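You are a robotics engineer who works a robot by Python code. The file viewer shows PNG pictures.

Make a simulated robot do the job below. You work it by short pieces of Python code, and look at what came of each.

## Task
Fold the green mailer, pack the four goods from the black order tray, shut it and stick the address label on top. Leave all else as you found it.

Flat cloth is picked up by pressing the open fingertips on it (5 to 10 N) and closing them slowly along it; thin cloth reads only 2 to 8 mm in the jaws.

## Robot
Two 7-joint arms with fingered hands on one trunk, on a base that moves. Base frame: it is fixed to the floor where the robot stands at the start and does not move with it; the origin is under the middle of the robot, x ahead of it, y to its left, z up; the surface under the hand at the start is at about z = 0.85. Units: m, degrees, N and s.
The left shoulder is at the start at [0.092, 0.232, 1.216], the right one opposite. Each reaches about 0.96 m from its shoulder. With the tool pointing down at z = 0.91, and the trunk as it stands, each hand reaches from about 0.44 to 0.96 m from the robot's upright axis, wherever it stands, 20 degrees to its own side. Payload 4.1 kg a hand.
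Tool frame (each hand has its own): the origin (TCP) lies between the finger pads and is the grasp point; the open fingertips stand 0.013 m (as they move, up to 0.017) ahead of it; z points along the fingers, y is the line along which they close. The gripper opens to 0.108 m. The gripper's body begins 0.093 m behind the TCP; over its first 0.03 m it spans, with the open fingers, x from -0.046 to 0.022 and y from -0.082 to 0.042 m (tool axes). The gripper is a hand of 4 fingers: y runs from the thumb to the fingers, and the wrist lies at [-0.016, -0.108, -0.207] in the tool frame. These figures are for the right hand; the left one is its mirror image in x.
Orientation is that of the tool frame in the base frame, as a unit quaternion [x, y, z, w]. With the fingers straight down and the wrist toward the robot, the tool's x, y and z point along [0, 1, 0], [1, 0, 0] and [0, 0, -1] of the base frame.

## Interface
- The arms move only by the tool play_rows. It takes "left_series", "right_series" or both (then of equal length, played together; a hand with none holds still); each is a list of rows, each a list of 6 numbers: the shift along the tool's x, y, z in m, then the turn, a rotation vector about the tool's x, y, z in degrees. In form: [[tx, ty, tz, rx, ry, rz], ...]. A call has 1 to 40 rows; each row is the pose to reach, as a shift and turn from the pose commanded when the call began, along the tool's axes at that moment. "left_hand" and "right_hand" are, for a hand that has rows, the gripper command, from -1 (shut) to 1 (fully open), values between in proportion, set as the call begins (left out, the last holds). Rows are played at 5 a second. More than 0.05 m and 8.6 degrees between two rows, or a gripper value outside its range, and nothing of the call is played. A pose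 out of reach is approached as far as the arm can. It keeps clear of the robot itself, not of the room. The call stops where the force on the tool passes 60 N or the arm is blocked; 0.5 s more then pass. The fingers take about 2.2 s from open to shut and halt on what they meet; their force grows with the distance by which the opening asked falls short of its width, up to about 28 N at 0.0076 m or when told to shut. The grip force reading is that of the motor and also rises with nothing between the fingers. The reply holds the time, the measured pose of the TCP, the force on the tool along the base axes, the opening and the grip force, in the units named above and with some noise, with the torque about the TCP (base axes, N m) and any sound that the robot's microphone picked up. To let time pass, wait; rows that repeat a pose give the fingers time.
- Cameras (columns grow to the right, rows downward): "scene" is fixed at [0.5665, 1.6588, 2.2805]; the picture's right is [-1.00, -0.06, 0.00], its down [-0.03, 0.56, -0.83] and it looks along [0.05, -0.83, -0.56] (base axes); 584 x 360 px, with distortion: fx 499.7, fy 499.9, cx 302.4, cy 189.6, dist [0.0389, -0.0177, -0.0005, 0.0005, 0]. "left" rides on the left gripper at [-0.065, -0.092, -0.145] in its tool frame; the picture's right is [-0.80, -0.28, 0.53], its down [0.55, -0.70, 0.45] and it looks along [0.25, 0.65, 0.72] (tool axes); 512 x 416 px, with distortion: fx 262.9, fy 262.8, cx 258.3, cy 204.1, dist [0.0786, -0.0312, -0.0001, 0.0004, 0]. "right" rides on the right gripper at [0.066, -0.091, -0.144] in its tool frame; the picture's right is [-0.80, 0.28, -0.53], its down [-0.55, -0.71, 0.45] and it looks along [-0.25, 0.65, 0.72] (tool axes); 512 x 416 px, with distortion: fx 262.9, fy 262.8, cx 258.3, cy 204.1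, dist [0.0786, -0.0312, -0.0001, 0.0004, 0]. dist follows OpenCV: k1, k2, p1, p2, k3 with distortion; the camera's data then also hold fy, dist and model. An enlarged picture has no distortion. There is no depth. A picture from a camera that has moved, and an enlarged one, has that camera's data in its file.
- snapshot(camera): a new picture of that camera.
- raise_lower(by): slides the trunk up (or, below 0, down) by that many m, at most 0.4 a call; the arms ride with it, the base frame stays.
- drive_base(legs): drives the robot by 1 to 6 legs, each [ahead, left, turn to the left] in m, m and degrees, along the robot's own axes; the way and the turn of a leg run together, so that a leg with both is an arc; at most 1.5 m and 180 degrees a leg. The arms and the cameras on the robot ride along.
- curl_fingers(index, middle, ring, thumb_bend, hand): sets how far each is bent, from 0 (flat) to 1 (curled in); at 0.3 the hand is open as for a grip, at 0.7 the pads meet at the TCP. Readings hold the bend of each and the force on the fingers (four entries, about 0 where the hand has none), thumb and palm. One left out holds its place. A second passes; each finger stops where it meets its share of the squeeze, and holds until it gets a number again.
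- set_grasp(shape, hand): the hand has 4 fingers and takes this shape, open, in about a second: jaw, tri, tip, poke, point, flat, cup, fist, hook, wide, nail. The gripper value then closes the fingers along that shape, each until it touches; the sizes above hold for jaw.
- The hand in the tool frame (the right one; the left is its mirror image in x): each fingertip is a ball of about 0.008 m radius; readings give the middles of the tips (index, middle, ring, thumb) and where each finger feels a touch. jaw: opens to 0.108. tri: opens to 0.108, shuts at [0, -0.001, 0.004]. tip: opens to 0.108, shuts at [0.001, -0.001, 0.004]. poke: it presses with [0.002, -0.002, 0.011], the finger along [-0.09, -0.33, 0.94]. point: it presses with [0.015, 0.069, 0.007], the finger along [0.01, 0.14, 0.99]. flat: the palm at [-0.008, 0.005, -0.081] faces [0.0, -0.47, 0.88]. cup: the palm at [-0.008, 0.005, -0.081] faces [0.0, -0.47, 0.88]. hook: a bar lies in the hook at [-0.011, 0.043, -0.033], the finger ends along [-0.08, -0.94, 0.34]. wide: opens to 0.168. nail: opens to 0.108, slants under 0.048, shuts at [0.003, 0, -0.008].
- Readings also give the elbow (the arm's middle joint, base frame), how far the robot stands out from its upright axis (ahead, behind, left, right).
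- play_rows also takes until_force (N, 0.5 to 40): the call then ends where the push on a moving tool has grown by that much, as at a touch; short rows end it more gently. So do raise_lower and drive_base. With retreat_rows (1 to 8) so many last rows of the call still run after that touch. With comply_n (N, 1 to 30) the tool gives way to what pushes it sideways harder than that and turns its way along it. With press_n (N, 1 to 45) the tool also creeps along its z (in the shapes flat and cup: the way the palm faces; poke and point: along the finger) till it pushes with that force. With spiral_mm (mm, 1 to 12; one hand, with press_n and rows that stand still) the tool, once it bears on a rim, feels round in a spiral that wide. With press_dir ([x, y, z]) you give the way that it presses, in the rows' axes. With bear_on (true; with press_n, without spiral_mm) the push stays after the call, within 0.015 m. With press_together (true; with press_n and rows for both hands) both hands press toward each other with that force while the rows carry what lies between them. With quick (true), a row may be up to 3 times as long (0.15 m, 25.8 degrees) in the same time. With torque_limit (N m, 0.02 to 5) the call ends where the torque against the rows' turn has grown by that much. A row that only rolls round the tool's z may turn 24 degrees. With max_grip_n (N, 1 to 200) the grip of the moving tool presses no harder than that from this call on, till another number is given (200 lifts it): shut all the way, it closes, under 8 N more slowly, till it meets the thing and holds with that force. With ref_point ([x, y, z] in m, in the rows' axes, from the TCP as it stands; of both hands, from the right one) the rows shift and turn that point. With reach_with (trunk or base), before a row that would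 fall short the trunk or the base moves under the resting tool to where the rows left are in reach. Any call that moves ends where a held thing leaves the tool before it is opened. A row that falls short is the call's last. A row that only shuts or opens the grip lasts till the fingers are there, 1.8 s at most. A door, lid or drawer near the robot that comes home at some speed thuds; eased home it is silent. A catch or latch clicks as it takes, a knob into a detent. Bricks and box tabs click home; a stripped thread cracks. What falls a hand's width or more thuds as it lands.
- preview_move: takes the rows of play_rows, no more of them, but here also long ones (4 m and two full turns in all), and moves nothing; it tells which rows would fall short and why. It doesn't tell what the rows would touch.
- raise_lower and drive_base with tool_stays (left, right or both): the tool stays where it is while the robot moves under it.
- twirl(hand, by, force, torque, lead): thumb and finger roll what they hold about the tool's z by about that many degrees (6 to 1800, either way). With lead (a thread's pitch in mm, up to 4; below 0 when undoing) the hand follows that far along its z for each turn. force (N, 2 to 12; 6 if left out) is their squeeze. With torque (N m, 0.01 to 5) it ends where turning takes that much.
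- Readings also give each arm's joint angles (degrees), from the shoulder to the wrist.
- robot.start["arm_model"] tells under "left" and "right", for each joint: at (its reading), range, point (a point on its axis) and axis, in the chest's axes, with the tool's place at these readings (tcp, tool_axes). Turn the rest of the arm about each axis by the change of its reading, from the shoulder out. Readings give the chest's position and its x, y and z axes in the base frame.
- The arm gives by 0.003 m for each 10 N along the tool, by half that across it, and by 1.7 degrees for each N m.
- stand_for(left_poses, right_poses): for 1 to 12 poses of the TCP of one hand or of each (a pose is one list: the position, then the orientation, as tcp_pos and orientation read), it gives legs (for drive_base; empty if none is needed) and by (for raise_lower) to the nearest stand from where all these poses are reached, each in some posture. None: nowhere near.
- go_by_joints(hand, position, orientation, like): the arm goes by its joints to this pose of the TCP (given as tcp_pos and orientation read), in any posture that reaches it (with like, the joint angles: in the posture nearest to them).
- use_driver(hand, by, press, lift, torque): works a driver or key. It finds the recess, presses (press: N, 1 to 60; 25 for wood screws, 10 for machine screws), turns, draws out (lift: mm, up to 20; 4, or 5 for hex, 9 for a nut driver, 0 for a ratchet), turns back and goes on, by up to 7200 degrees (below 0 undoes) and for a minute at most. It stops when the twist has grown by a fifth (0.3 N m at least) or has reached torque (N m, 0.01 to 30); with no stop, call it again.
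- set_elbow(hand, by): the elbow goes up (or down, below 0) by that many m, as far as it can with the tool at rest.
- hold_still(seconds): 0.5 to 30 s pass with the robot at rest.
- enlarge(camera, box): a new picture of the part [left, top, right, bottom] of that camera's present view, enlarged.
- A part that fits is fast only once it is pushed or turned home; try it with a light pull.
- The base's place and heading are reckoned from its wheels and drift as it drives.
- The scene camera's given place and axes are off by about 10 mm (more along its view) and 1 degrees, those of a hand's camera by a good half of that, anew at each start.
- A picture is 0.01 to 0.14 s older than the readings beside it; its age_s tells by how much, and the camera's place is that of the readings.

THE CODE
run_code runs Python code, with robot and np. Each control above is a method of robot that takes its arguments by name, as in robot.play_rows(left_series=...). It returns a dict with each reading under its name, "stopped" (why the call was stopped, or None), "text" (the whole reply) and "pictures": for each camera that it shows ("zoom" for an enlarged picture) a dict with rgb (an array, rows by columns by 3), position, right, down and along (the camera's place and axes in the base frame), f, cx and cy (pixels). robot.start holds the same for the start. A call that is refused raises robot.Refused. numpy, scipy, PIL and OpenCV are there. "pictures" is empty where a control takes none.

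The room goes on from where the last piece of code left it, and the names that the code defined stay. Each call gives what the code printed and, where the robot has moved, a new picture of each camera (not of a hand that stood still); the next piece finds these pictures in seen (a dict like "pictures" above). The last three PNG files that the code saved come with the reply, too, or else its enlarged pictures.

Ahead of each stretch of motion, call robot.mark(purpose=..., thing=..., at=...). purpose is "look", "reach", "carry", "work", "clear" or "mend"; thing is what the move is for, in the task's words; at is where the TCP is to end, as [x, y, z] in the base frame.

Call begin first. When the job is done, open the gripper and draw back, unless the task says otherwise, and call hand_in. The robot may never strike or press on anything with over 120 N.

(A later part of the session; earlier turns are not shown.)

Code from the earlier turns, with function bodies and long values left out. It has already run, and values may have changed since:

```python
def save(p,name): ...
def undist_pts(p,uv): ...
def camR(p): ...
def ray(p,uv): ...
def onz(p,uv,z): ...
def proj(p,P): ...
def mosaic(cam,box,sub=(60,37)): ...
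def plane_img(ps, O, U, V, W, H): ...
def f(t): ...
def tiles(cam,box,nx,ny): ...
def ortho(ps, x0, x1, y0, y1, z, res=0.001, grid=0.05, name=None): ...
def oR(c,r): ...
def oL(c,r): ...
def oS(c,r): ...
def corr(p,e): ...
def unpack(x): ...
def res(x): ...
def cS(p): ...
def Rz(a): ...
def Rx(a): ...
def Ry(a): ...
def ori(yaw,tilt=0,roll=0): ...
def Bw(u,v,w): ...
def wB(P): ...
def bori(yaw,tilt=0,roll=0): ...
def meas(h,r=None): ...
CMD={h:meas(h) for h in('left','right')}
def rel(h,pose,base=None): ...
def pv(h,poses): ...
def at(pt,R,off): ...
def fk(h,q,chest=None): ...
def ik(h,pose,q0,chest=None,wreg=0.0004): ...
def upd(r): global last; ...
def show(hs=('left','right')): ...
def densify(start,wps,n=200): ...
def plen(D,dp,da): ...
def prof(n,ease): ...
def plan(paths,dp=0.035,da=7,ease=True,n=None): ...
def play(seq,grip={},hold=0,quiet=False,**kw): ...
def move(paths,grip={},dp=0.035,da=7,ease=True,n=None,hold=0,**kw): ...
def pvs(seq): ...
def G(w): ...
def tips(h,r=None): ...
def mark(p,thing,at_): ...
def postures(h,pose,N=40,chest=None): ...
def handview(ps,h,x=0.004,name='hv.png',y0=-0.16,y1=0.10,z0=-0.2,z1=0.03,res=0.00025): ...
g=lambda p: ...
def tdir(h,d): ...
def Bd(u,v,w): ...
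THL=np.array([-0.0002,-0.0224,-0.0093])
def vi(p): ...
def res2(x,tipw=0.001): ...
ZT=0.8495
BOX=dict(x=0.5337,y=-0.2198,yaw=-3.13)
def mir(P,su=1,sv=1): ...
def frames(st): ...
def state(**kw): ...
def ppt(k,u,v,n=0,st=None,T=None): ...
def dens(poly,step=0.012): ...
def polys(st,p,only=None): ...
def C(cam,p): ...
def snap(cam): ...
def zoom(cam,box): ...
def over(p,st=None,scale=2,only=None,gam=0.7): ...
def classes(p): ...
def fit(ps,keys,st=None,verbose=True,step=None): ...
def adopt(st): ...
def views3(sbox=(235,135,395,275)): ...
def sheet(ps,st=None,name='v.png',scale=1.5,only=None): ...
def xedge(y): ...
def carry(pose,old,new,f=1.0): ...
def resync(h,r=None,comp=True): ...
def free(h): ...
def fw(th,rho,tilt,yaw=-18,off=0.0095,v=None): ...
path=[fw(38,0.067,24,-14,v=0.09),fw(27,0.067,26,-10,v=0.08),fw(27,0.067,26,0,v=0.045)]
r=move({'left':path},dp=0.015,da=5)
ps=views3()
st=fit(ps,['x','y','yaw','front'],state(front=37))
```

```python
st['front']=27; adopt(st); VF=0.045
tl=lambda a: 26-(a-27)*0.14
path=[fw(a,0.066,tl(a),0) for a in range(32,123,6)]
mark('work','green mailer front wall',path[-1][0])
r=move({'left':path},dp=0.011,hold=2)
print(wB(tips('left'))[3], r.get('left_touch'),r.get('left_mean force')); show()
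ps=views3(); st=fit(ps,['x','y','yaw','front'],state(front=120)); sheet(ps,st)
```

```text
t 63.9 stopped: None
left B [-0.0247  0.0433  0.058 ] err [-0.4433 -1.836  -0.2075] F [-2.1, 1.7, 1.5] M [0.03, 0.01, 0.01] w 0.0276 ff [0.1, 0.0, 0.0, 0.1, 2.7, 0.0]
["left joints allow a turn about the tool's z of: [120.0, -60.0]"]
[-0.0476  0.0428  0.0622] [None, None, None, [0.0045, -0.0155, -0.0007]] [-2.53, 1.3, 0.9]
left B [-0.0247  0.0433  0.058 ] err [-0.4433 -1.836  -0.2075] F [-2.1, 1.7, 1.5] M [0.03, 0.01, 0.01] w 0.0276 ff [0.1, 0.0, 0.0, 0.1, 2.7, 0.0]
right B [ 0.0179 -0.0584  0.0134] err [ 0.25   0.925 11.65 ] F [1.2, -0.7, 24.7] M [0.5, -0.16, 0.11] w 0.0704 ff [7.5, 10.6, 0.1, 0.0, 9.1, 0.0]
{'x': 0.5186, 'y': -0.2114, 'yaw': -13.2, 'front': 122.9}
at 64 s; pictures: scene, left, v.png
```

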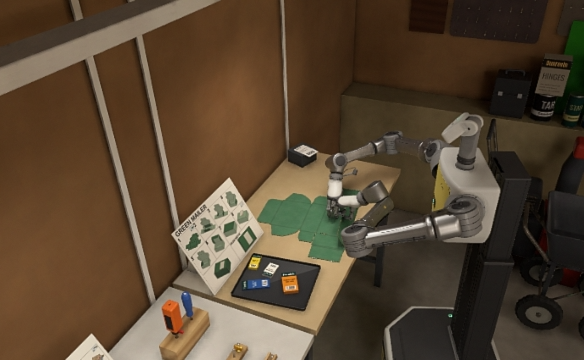

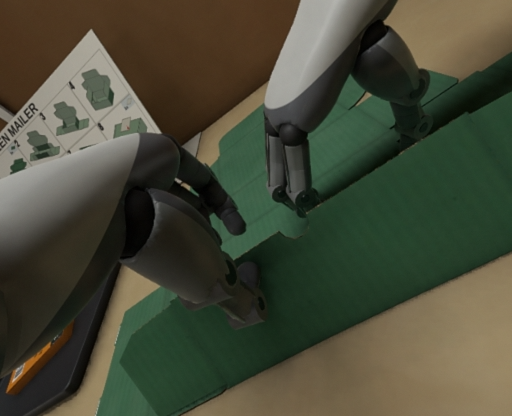

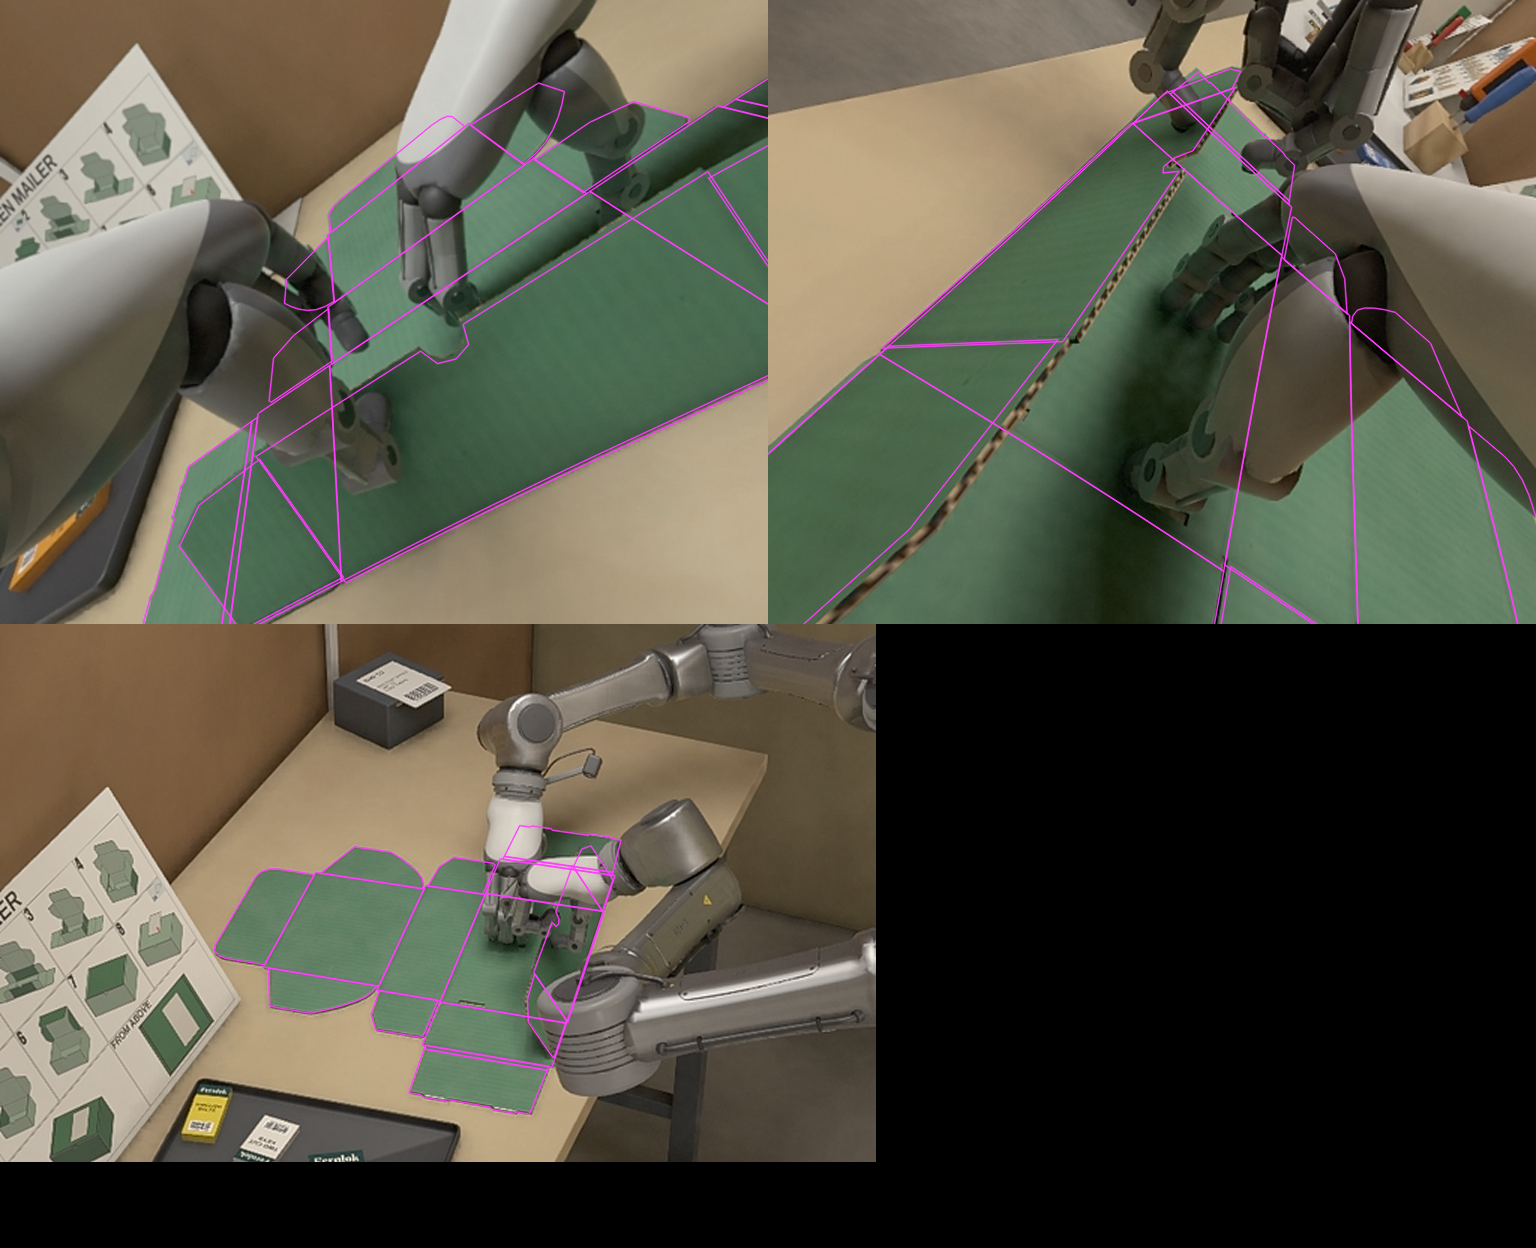

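```python
adopt(st)
path=[fw(a,0.066,tl(a),0) for a in range(116,75,-8)]
mark('clear','green mailer front wall',path[-1][0])
r=move({'left':path},dp=0.015,hold=1)
print(wB(tips('left'))[3], r.get('left_touch')); show()
ps=views3(); st=fit(ps,['x','y','yaw','front'],state(front=90)); sheet(ps,st)
```

```text
t 66.0 stopped: None
left B [-0.0764  0.0428  0.0615] err [-0.5046 -2.3739 -0.1498] F [-1.0, 0.9, -1.1] M [0.01, -0.03, -0.02] w 0.0281 ff [0.0, 0.0, 0.0, 0.1, 0.7, 0.0]
["left joints allow a turn about the tool's z of: [140.0, -10.0]"]
[-0.101   0.0427  0.0627] [None, None, None, [-0.0006, -0.0152, -0.0076]]
left B [-0.0764  0.0428  0.0615] err [-0.5046 -2.3739 -0.1498] F [-1.0, 0.9, -1.1] M [0.01, -0.03, -0.02] w 0.0281 ff [0.0, 0.0, 0.0, 0.1, 0.7, 0.0]
right B [ 0.0166 -0.0591  0.0133] err [ 0.25   0.925 11.55 ] F [1.7, -0.6, 25.1] M [0.49, -0.13, 0.09] w 0.0704 ff [7.7, 10.6, 0.1, 0.0, 9.1, 0.1]
{'x': 0.5176, 'y': -0.211, 'yaw': -13.2, 'front': 76.0}
at 66 s; pictures: scene, left, v.png
```

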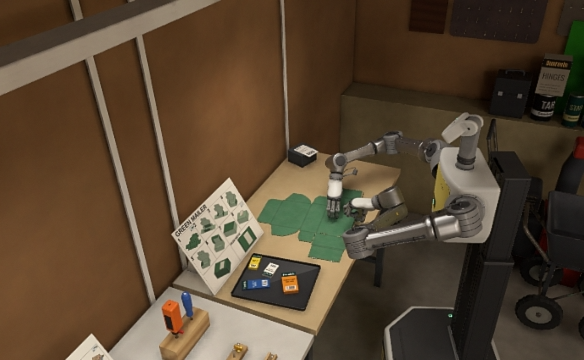

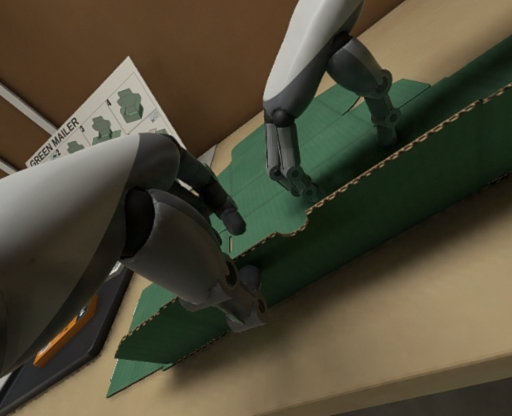

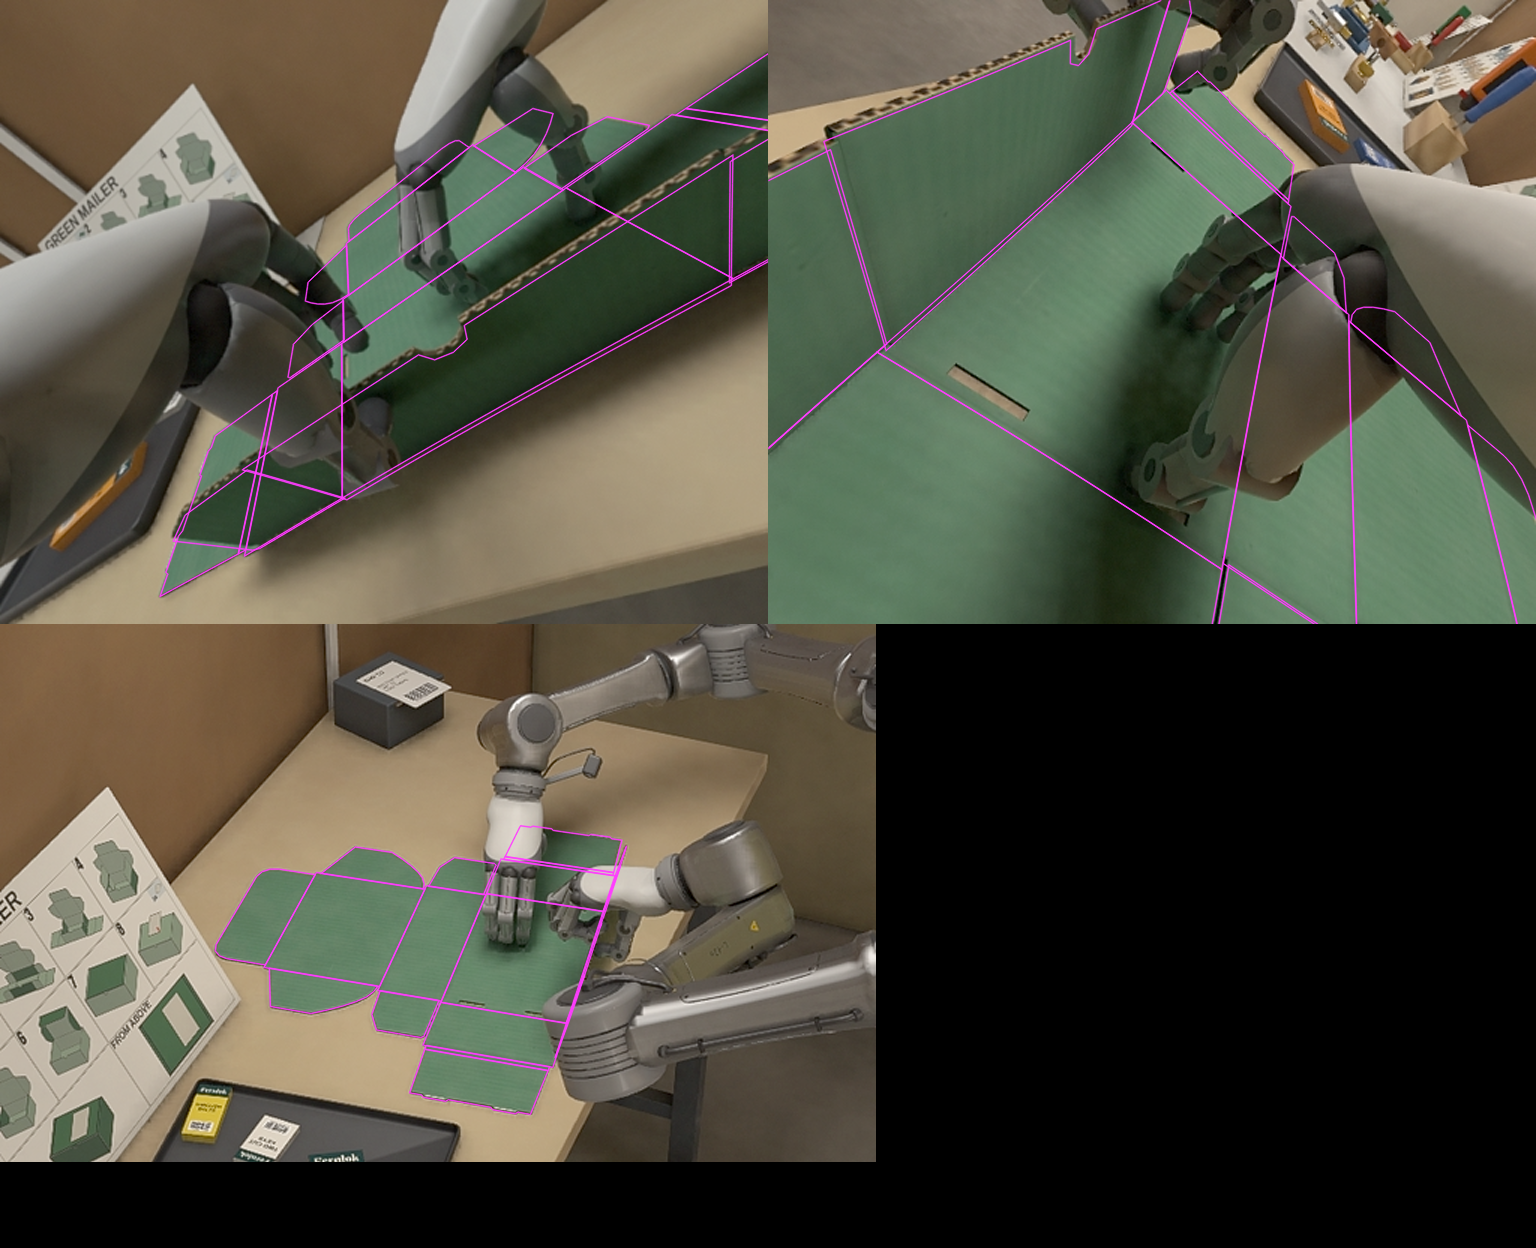

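```python
adopt(st)
for a in (68,60):
    r=play({'left':[fw(a+4,0.066,tl(a),0),fw(a,0.066,tl(a),0)]},hold=1,quiet=True)
    print(a,r['time'],r['left_finger forces'],r.get('left_touch'))
    if r['left_finger forces'][4]<0.15: break
ps=views3(); st=fit(ps,['front'],state(front=a+3)); sheet(ps,st)
```

```text
68 67.1 [0.0, 0.0, 0.1, 0.0, 0.2, 0.1] None
60 67.7 [0.1, 0.1, 0.0, 0.1, 0.0, 0.1] None
{'front': 61.0}
at 68 s; pictures: scene, left, v.png
```

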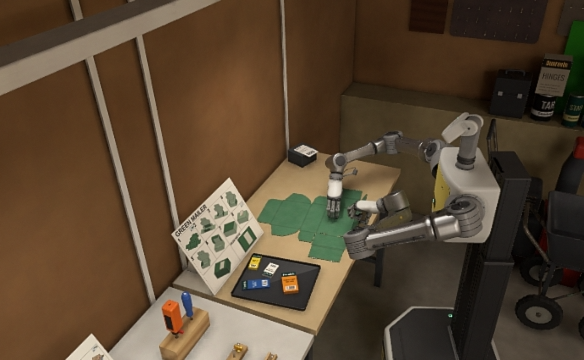

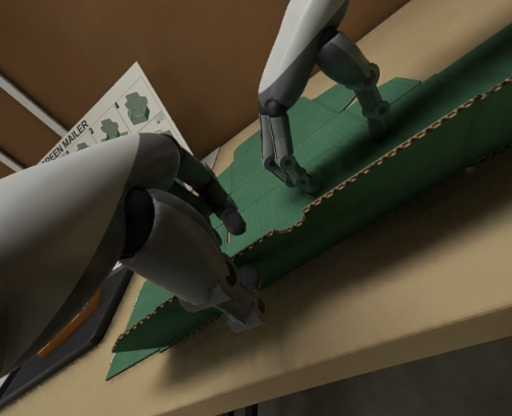

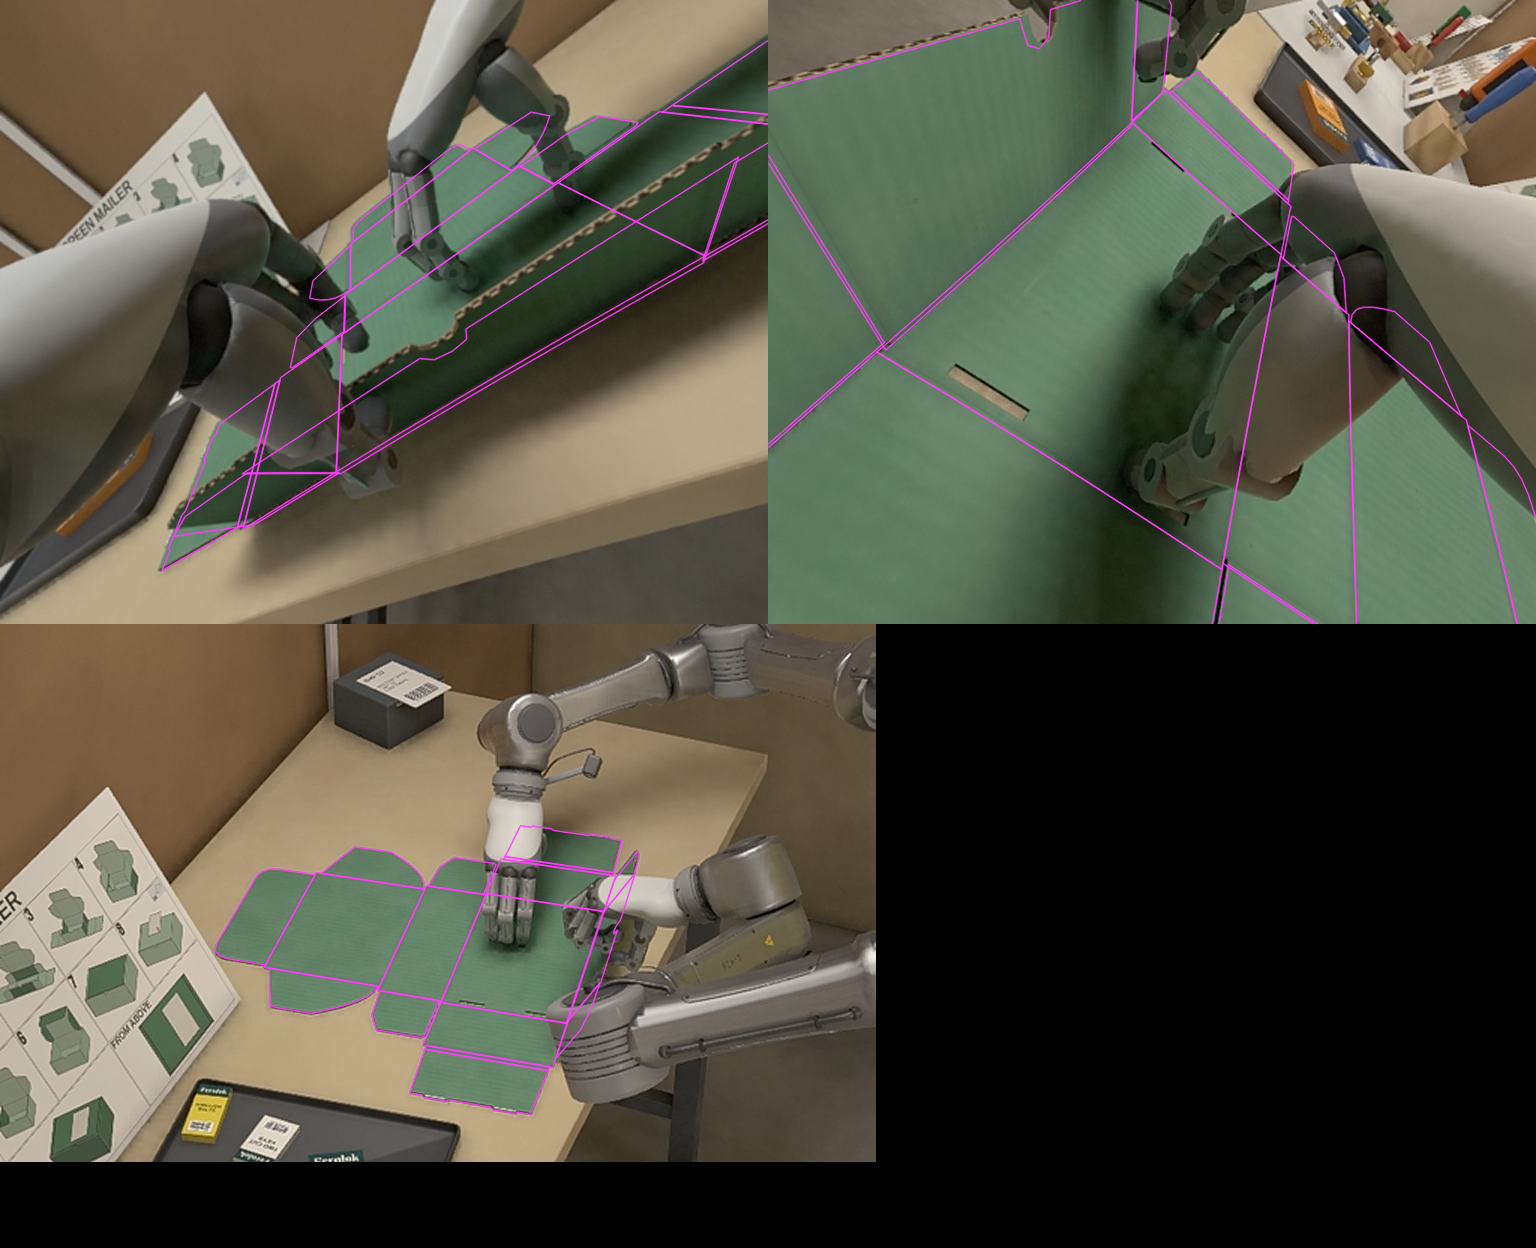

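```python
st['front']=65; adopt(st); print(wB(tips('right')))
path=[fw(a,0.066,tl(a),0) for a in range(66,151,6)]
mark('work','green mailer front wall',path[-1][0])
r=move({'left':path},dp=0.016,hold=3)
print(wB(tips('left'))[3], r.get('left_touch'),r.get('left_mean force')); show()
ps=views3(); st=fit(ps,['x','y','yaw','front'],state(front=150)); sheet(ps,st)
r=upd(robot.hold_still(seconds=2)); print(r['left_finger forces'],r.get('left_mean force'))
```

```text
[[ 0.0055 -0.016   0.0108]
 [ 0.0245 -0.0143  0.0115]
 [ 0.041  -0.0129  0.0145]
 [ 0.026  -0.1017  0.0093]]
t 70.6 stopped: None
left B [-0.0044  0.0423  0.0423] err [-5.3552 -1.7439  5.4946] F [-14.3, 7.8, 16.2] M [0.05, 0.39, -0.1] w 0.0287 ff [0.0, 0.0, 0.0, 0.0, 22.3, 0.1]
["left joints allow a turn about the tool's z of: [90.0, -70.0]"]
[-0.0293  0.0423  0.0475] [None, None, None, [-0.003, -0.0206, 0.0012]] [-14.12, 6.04, 16.55]
left B [-0.0044  0.0423  0.0423] err [-5.3552 -1.7439  5.4946] F [-14.3, 7.8, 16.2] M [0.05, 0.39, -0.1] w 0.0287 ff [0.0, 0.0, 0.0, 0.0, 22.3, 0.1]
right B [ 0.0179 -0.0596  0.0133] err [ 0.35   0.525 11.55 ] F [6.1, -1.8, 26.1] M [0.5, -0.16, 0.0] w 0.0704 ff [8.1, 10.5, 0.1, 0.1, 9.7, 0.0]
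{'x': 0.5197, 'y': -0.2118, 'yaw': -13.8, 'front': 156.1}
[0.1, 0.0, 0.0, 0.0, 19.4, 0.1] [-15.17, 7.62, 13.43]
at 73 s; pictures: scene, left, v.png
```

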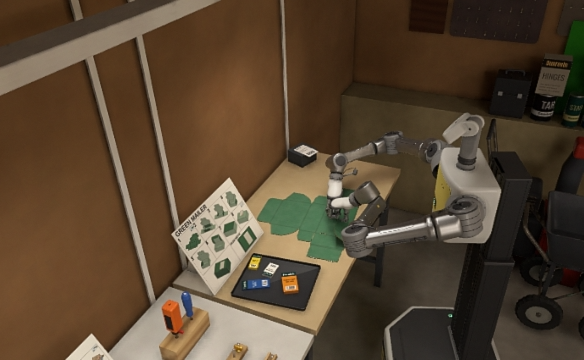

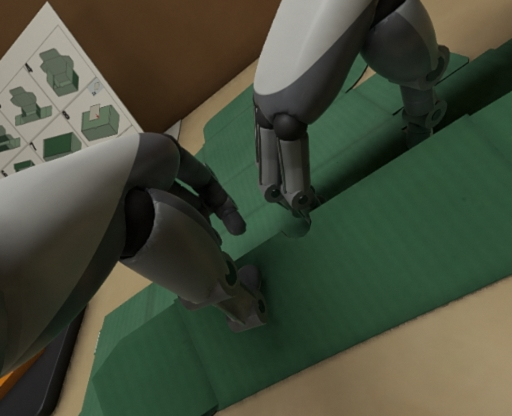

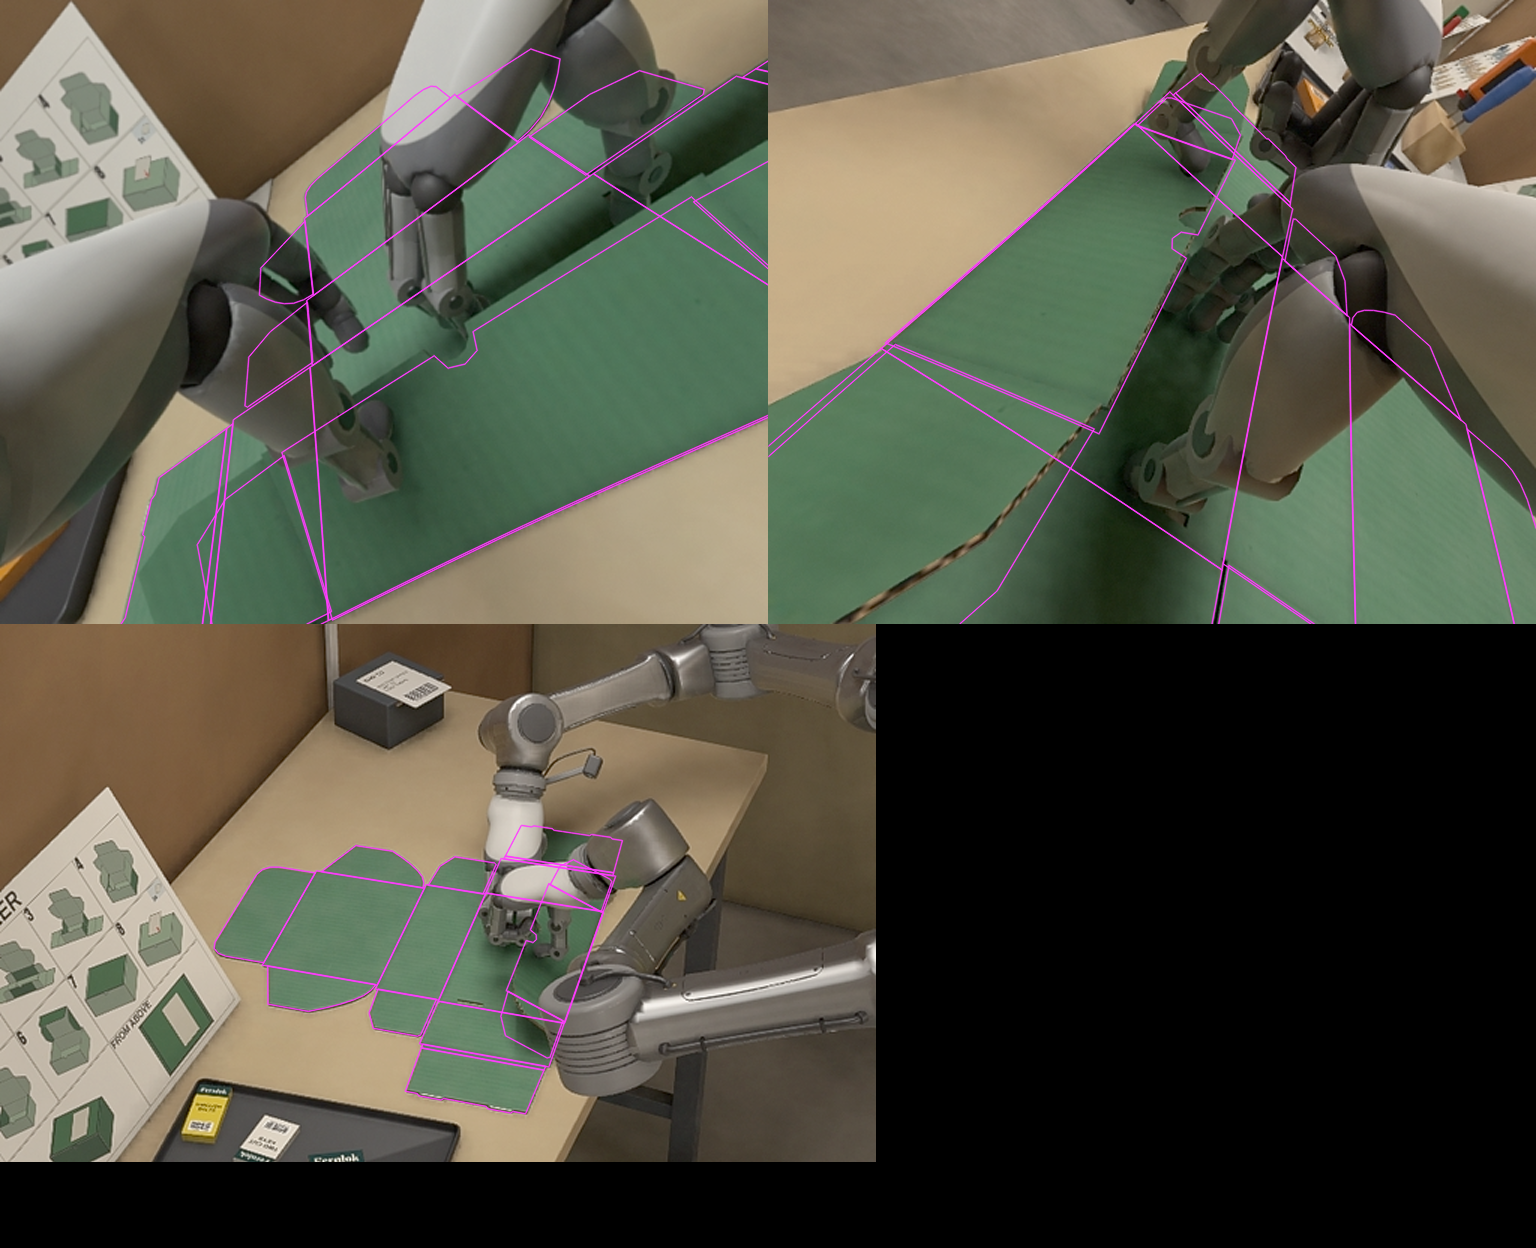

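```python
zs=[zoom('right',[150,150,330,330]),zoom('left',[60,300,260,416])]
path=[fw(a,0.066,tl(a),0) for a in range(142,69,-9)]
mark('clear','green mailer front wall',path[-1][0])
r=move({'left':path},dp=0.02,hold=1)
print(wB(tips('left'))[3], r.get('left_touch')); show()
ps=views3(); st=fit(ps,['x','y','yaw','front','feL','feR'],state(front=78)); sheet(ps,st); sheet(zs,False,'z.png')
```

```text
t 74.4 stopped: None
left B [-0.0835  0.0417  0.0585] err [-1.5106 -3.2162 -0.5342] F [0.3, -0.1, -0.2] M [-0.01, -0.01, -0.01] w 0.0276 ff [0.0, 0.0, 0.1, 0.1, 0.0, 0.1]
["left joints allow a turn about the tool's z of: [150.0, -10.0]"]
[-0.1076  0.0427  0.0587] None
left B [-0.0835  0.0417  0.0585] err [-1.5106 -3.2162 -0.5342] F [0.3, -0.1, -0.2] M [-0.01, -0.01, -0.01] w 0.0276 ff [0.0, 0.0, 0.1, 0.1, 0.0, 0.1]
right B [ 0.0186 -0.0603  0.0144] err [ 0.95  -0.275 12.65 ] F [2.6, -1.0, 24.9] M [0.48, -0.15, -0.16] w 0.0703 ff [8.0, 10.7, 0.1, 0.0, 6.1, 0.0]
{'x': 0.5199, 'y': -0.2118, 'yaw': -14.2, 'front': 80.2, 'feL': -5.9, 'feR': 2.3}
at 74 s; pictures: scene, left, v.png, z.png
```

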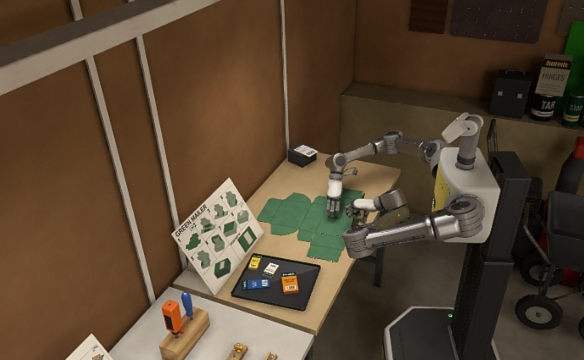

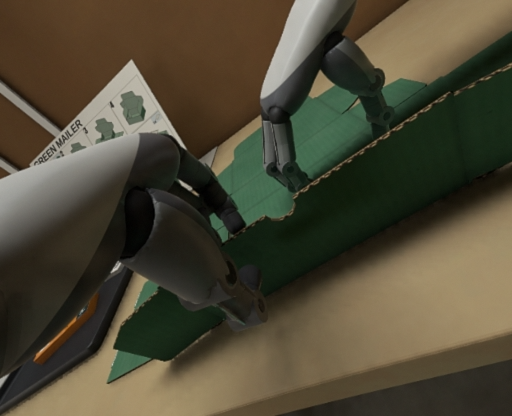

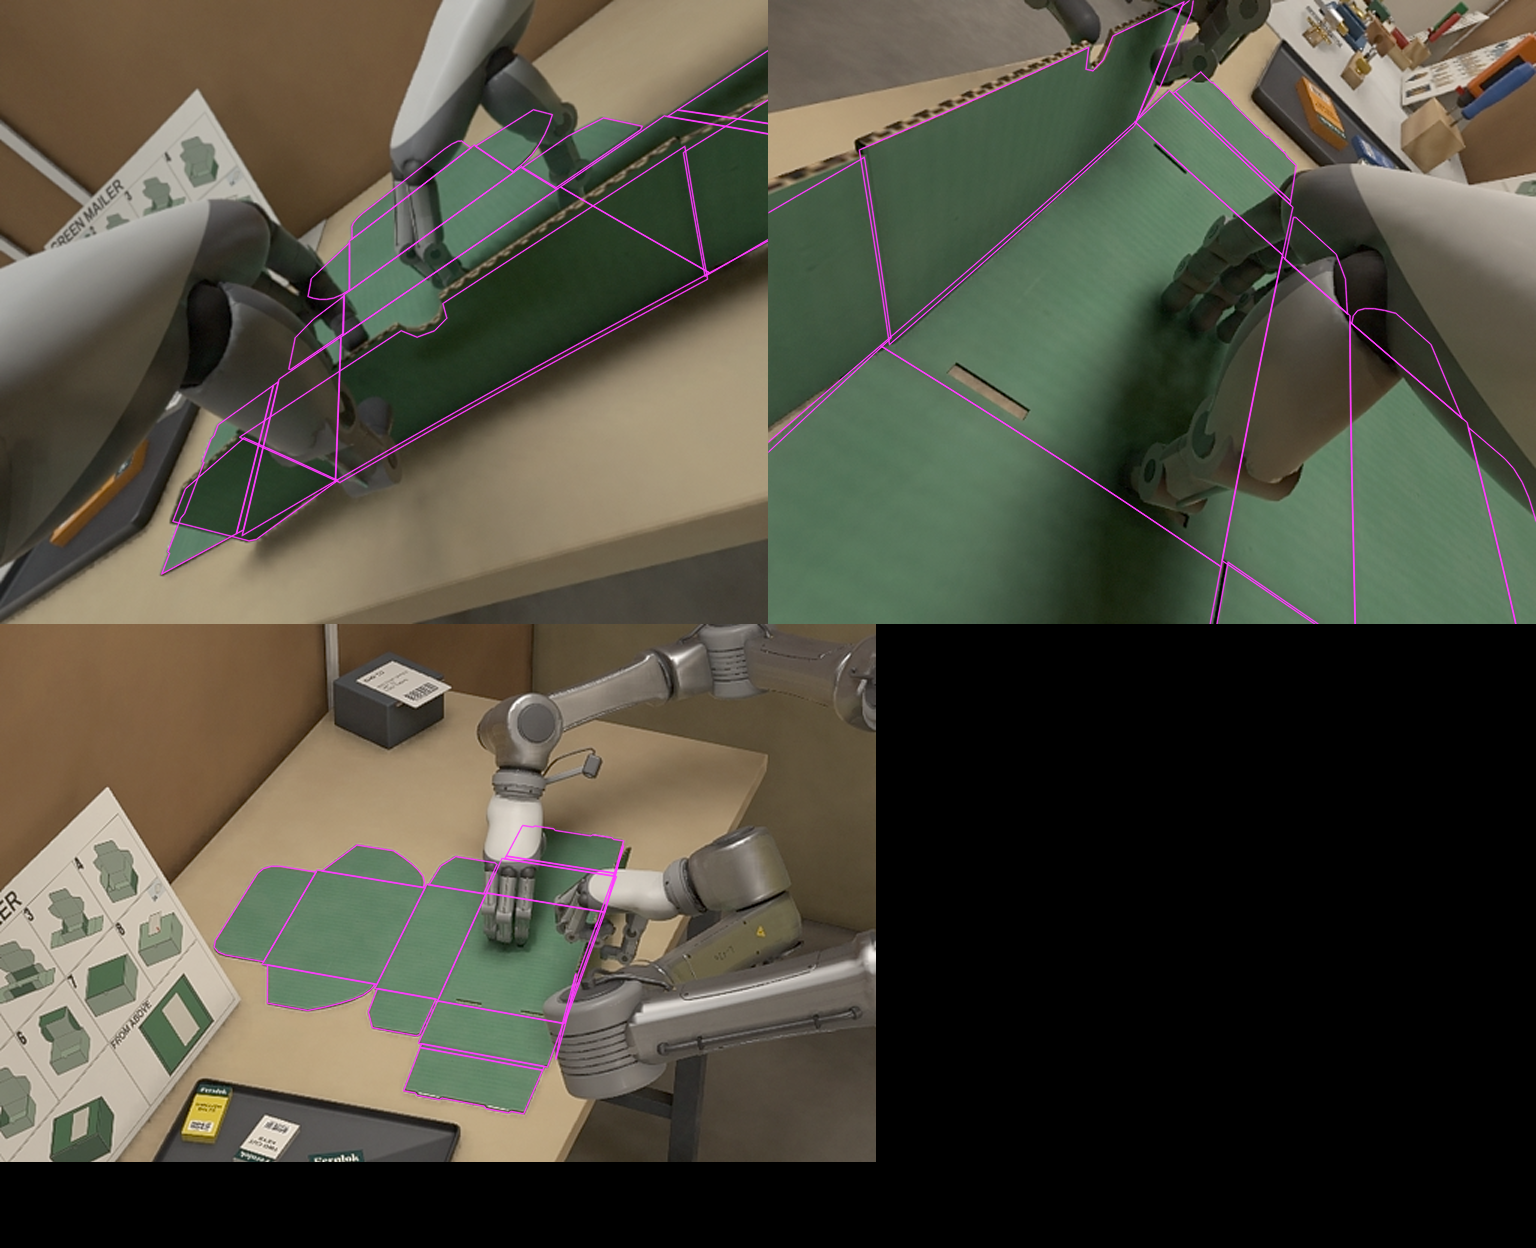

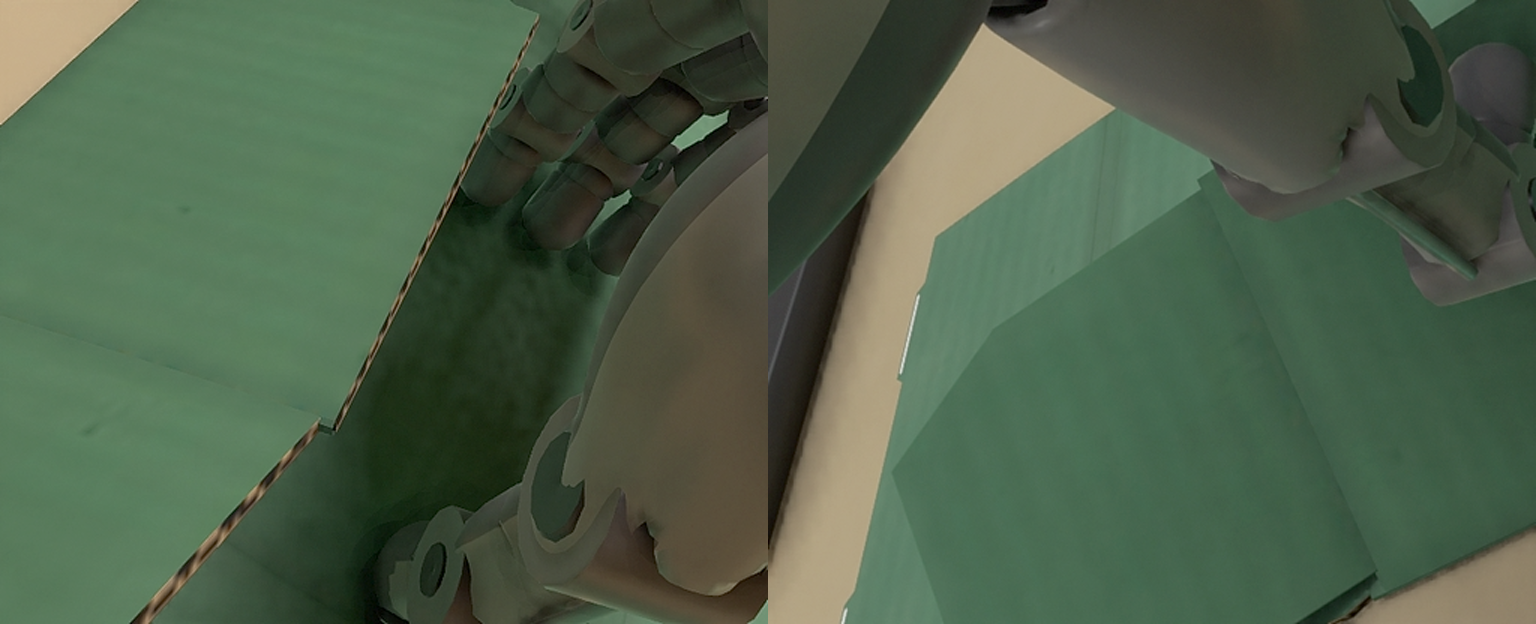

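```python
st['front']=81.5; st['feL']=st['feR']=-6; adopt(st)
zd=zoom('scene',[280,136,332,170]); save(zd,'z.png')
T1=[C('scene',p) for p in tiles('scene',[215,140,410,335],2,3)]
ortho(T1,0.1,1.05,-0.85,0.4,ZT,res=0.001,grid=0.05,name='o_s.png');
```

```text
at 74 s; pictures: z.png, o_s.png
```

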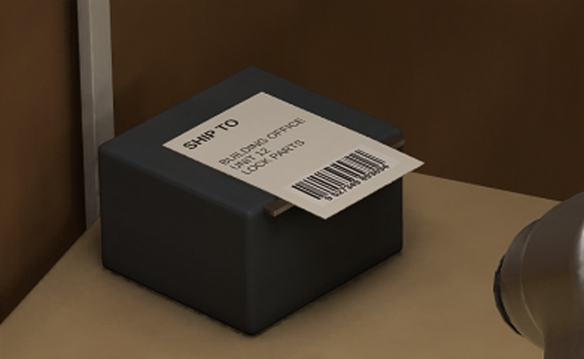

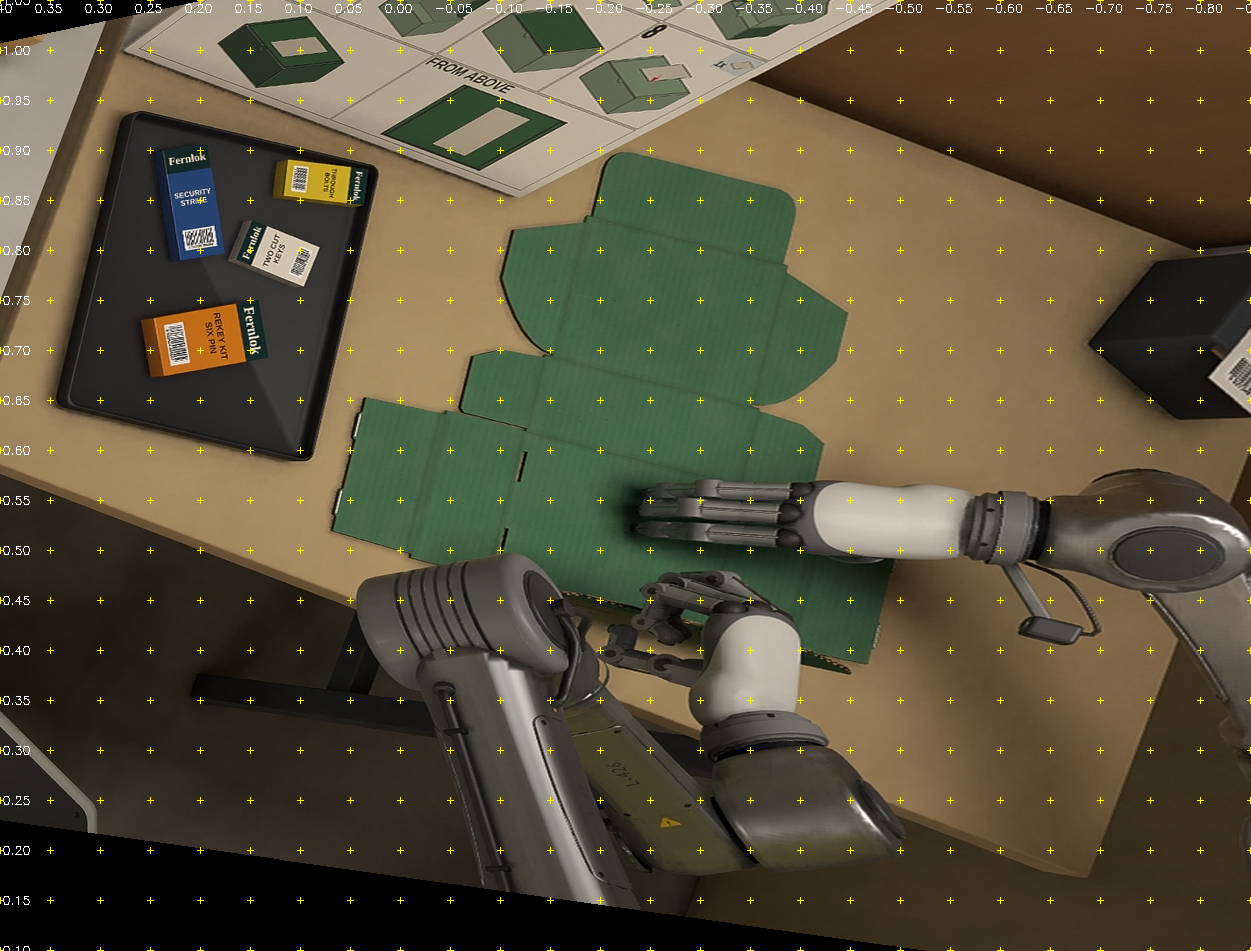

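```python
cur=dict(BOX); TGT=dict(x=0.418,y=-0.191,yaw=-20.4)
BOX.update(TGT)
FT=np.array([0.009,0.113,-0.021])
THR=np.array([0.0002,-0.0224,-0.0093])
tests=[('pinch low','left',(Bw(-0.085,0.03,0.055),bori(0,9))),('pinch high','left',(Bw(-0.075,0.03,0.145),bori(0,-2))),
('hold L','left',(Bw(-0.015,0.05,0.015),bori(-88,1))),('hold L side','left',(Bw(0.0,0.24,0.015),bori(-20,1))),
('lid 0','right',at(Bw(0.23,-0.145,0.03),bori(90,18),FT)),('lid 90','right',at(Bw(0.085,-0.145,0.155),bori(90,18),FT)),('lid 140','right',at(Bw(-0.04,-0.145,0.11),bori(90,18),FT)),
('earR','right',(Bw(-0.09,-0.165,0.03),bori(45,10))),('earL','left',(Bw(-0.09,0.165,0.03),bori(-45,10))),
('sideR','right',at(Bw(-0.07,-0.26,-0.008),bori(55,30),THR)),('sideL','left',at(Bw(-0.07,0.26,-0.008),bori(-55,30),THL))]
for dz in (0,0.1):
  print('trunk',dz)
  for nm,h,ps_ in tests:
    r=robot.preview_move(**{h+'_series':[[float(x) for x in rel(h,(ps_[0]-[0,0,dz],ps_[1]))]]})
    print(nm,ps_[0].round(3),r['text'].split('\n')[0][:230])
BOX.update(cur)
```

```text
trunk 0
pinch low [ 0.349 -0.133  0.905] every row is in reach
pinch high [ 0.358 -0.137  0.994] every row is in reach
hold L [ 0.421 -0.139  0.864] every row is in reach
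hold L side [0.502 0.034 0.864] every row is in reach
lid 0 [ 0.556 -0.505  0.825] every row is in reach
lid 90 [ 0.42  -0.454  0.95 ] every row is in reach
lid 140 [ 0.303 -0.411  0.905] every row is in reach
earR [ 0.276 -0.314  0.88 ] right hand would fall short: row 1 (row 1: joint 4, 7 at its end (1 is at the shoulder); short by 0.007 m and 1.0 degrees; another posture of the arm reaches the last pose; with reach_with the robot looks for a place from which th
earL [ 0.391 -0.005  0.88 ] every row is in reach
sideR [ 0.282 -0.397  0.845] every row is in reach
sideL [0.449 0.054 0.845] every row is in reach
trunk 0.1
pinch low [ 0.349 -0.133  0.905] every row is in reach
pinch high [ 0.358 -0.137  0.994] every row is in reach
hold L [ 0.421 -0.139  0.864] every row is in reach
hold L side [0.502 0.034 0.864] every row is in reach
lid 0 [ 0.556 -0.505  0.825] every row is in reach
lid 90 [ 0.42  -0.454  0.95 ] every row is in reach
lid 140 [ 0.303 -0.411  0.905] every row is in reach
earR [ 0.276 -0.314  0.88 ] every row is in reach
earL [ 0.391 -0.005  0.88 ] every row is in reach
sideR [ 0.282 -0.397  0.845] every row is in reach
sideL [0.449 0.054 0.845] every row is in reach
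at 74 s; pictures: scene
```

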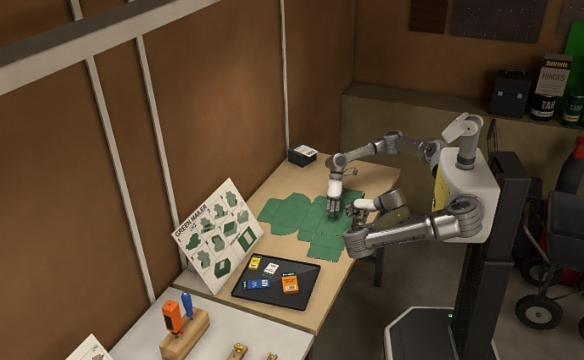

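```python
mark('clear','green mailer',meas('right')[0]+[0,0,0.08])
r=upd(robot.raise_lower(by=0.08)); print(r['stopped'])
mark('reach','green mailer front wall',Bw(-0.083,0.03,0.055))
upd(robot.set_grasp(shape='jaw',hand='left')); r=upd(robot.set_grasp(shape='flat',hand='right'))
resync('left'); resync('right'); show(); print(r['right_fingertips'],r['right_bend'],r['chest position'])
ps=views3(); st=fit(ps,['x','y','yaw','front']); sheet(ps,st)
handview([zoom('left',[150,0,400,200])],'right',x=0.004,y0=-0.12,y1=0.14,z0=-0.16,z1=0.02,res=0.00025)
```

```text
None
left B [-0.0854  0.0409  0.1379] err [0. 0. 0.] F [0.1, 0.0, -0.4] M [0.01, 0.0, 0.01] w 0.1055 ff [0.0, 0.0, 0.0, 0.1, 0.0, 0.0]
right B [ 0.0145 -0.0633  0.0819] err [0. 0. 0.] F [-0.1, 0.0, -0.2] M [-0.03, 0.01, 0.0] w 0.1036 ff [0.1, 0.0, 0.0, 0.1, 0.1, 0.0]
[[0.0119, 0.0999, -0.0233], [-0.0114, 0.1089, -0.0147], [-0.0352, 0.1015, -0.0216], [0.0142, 0.052, -0.0281]] [0.04, 0.04, 0.04, 0.32] [0.0048, -0.0029, 1.2736]
{'x': 0.5185, 'y': -0.2117, 'yaw': -14.2, 'front': 80.3}
at 78 s; pictures: scene, right, left, v.png, hv.png
```

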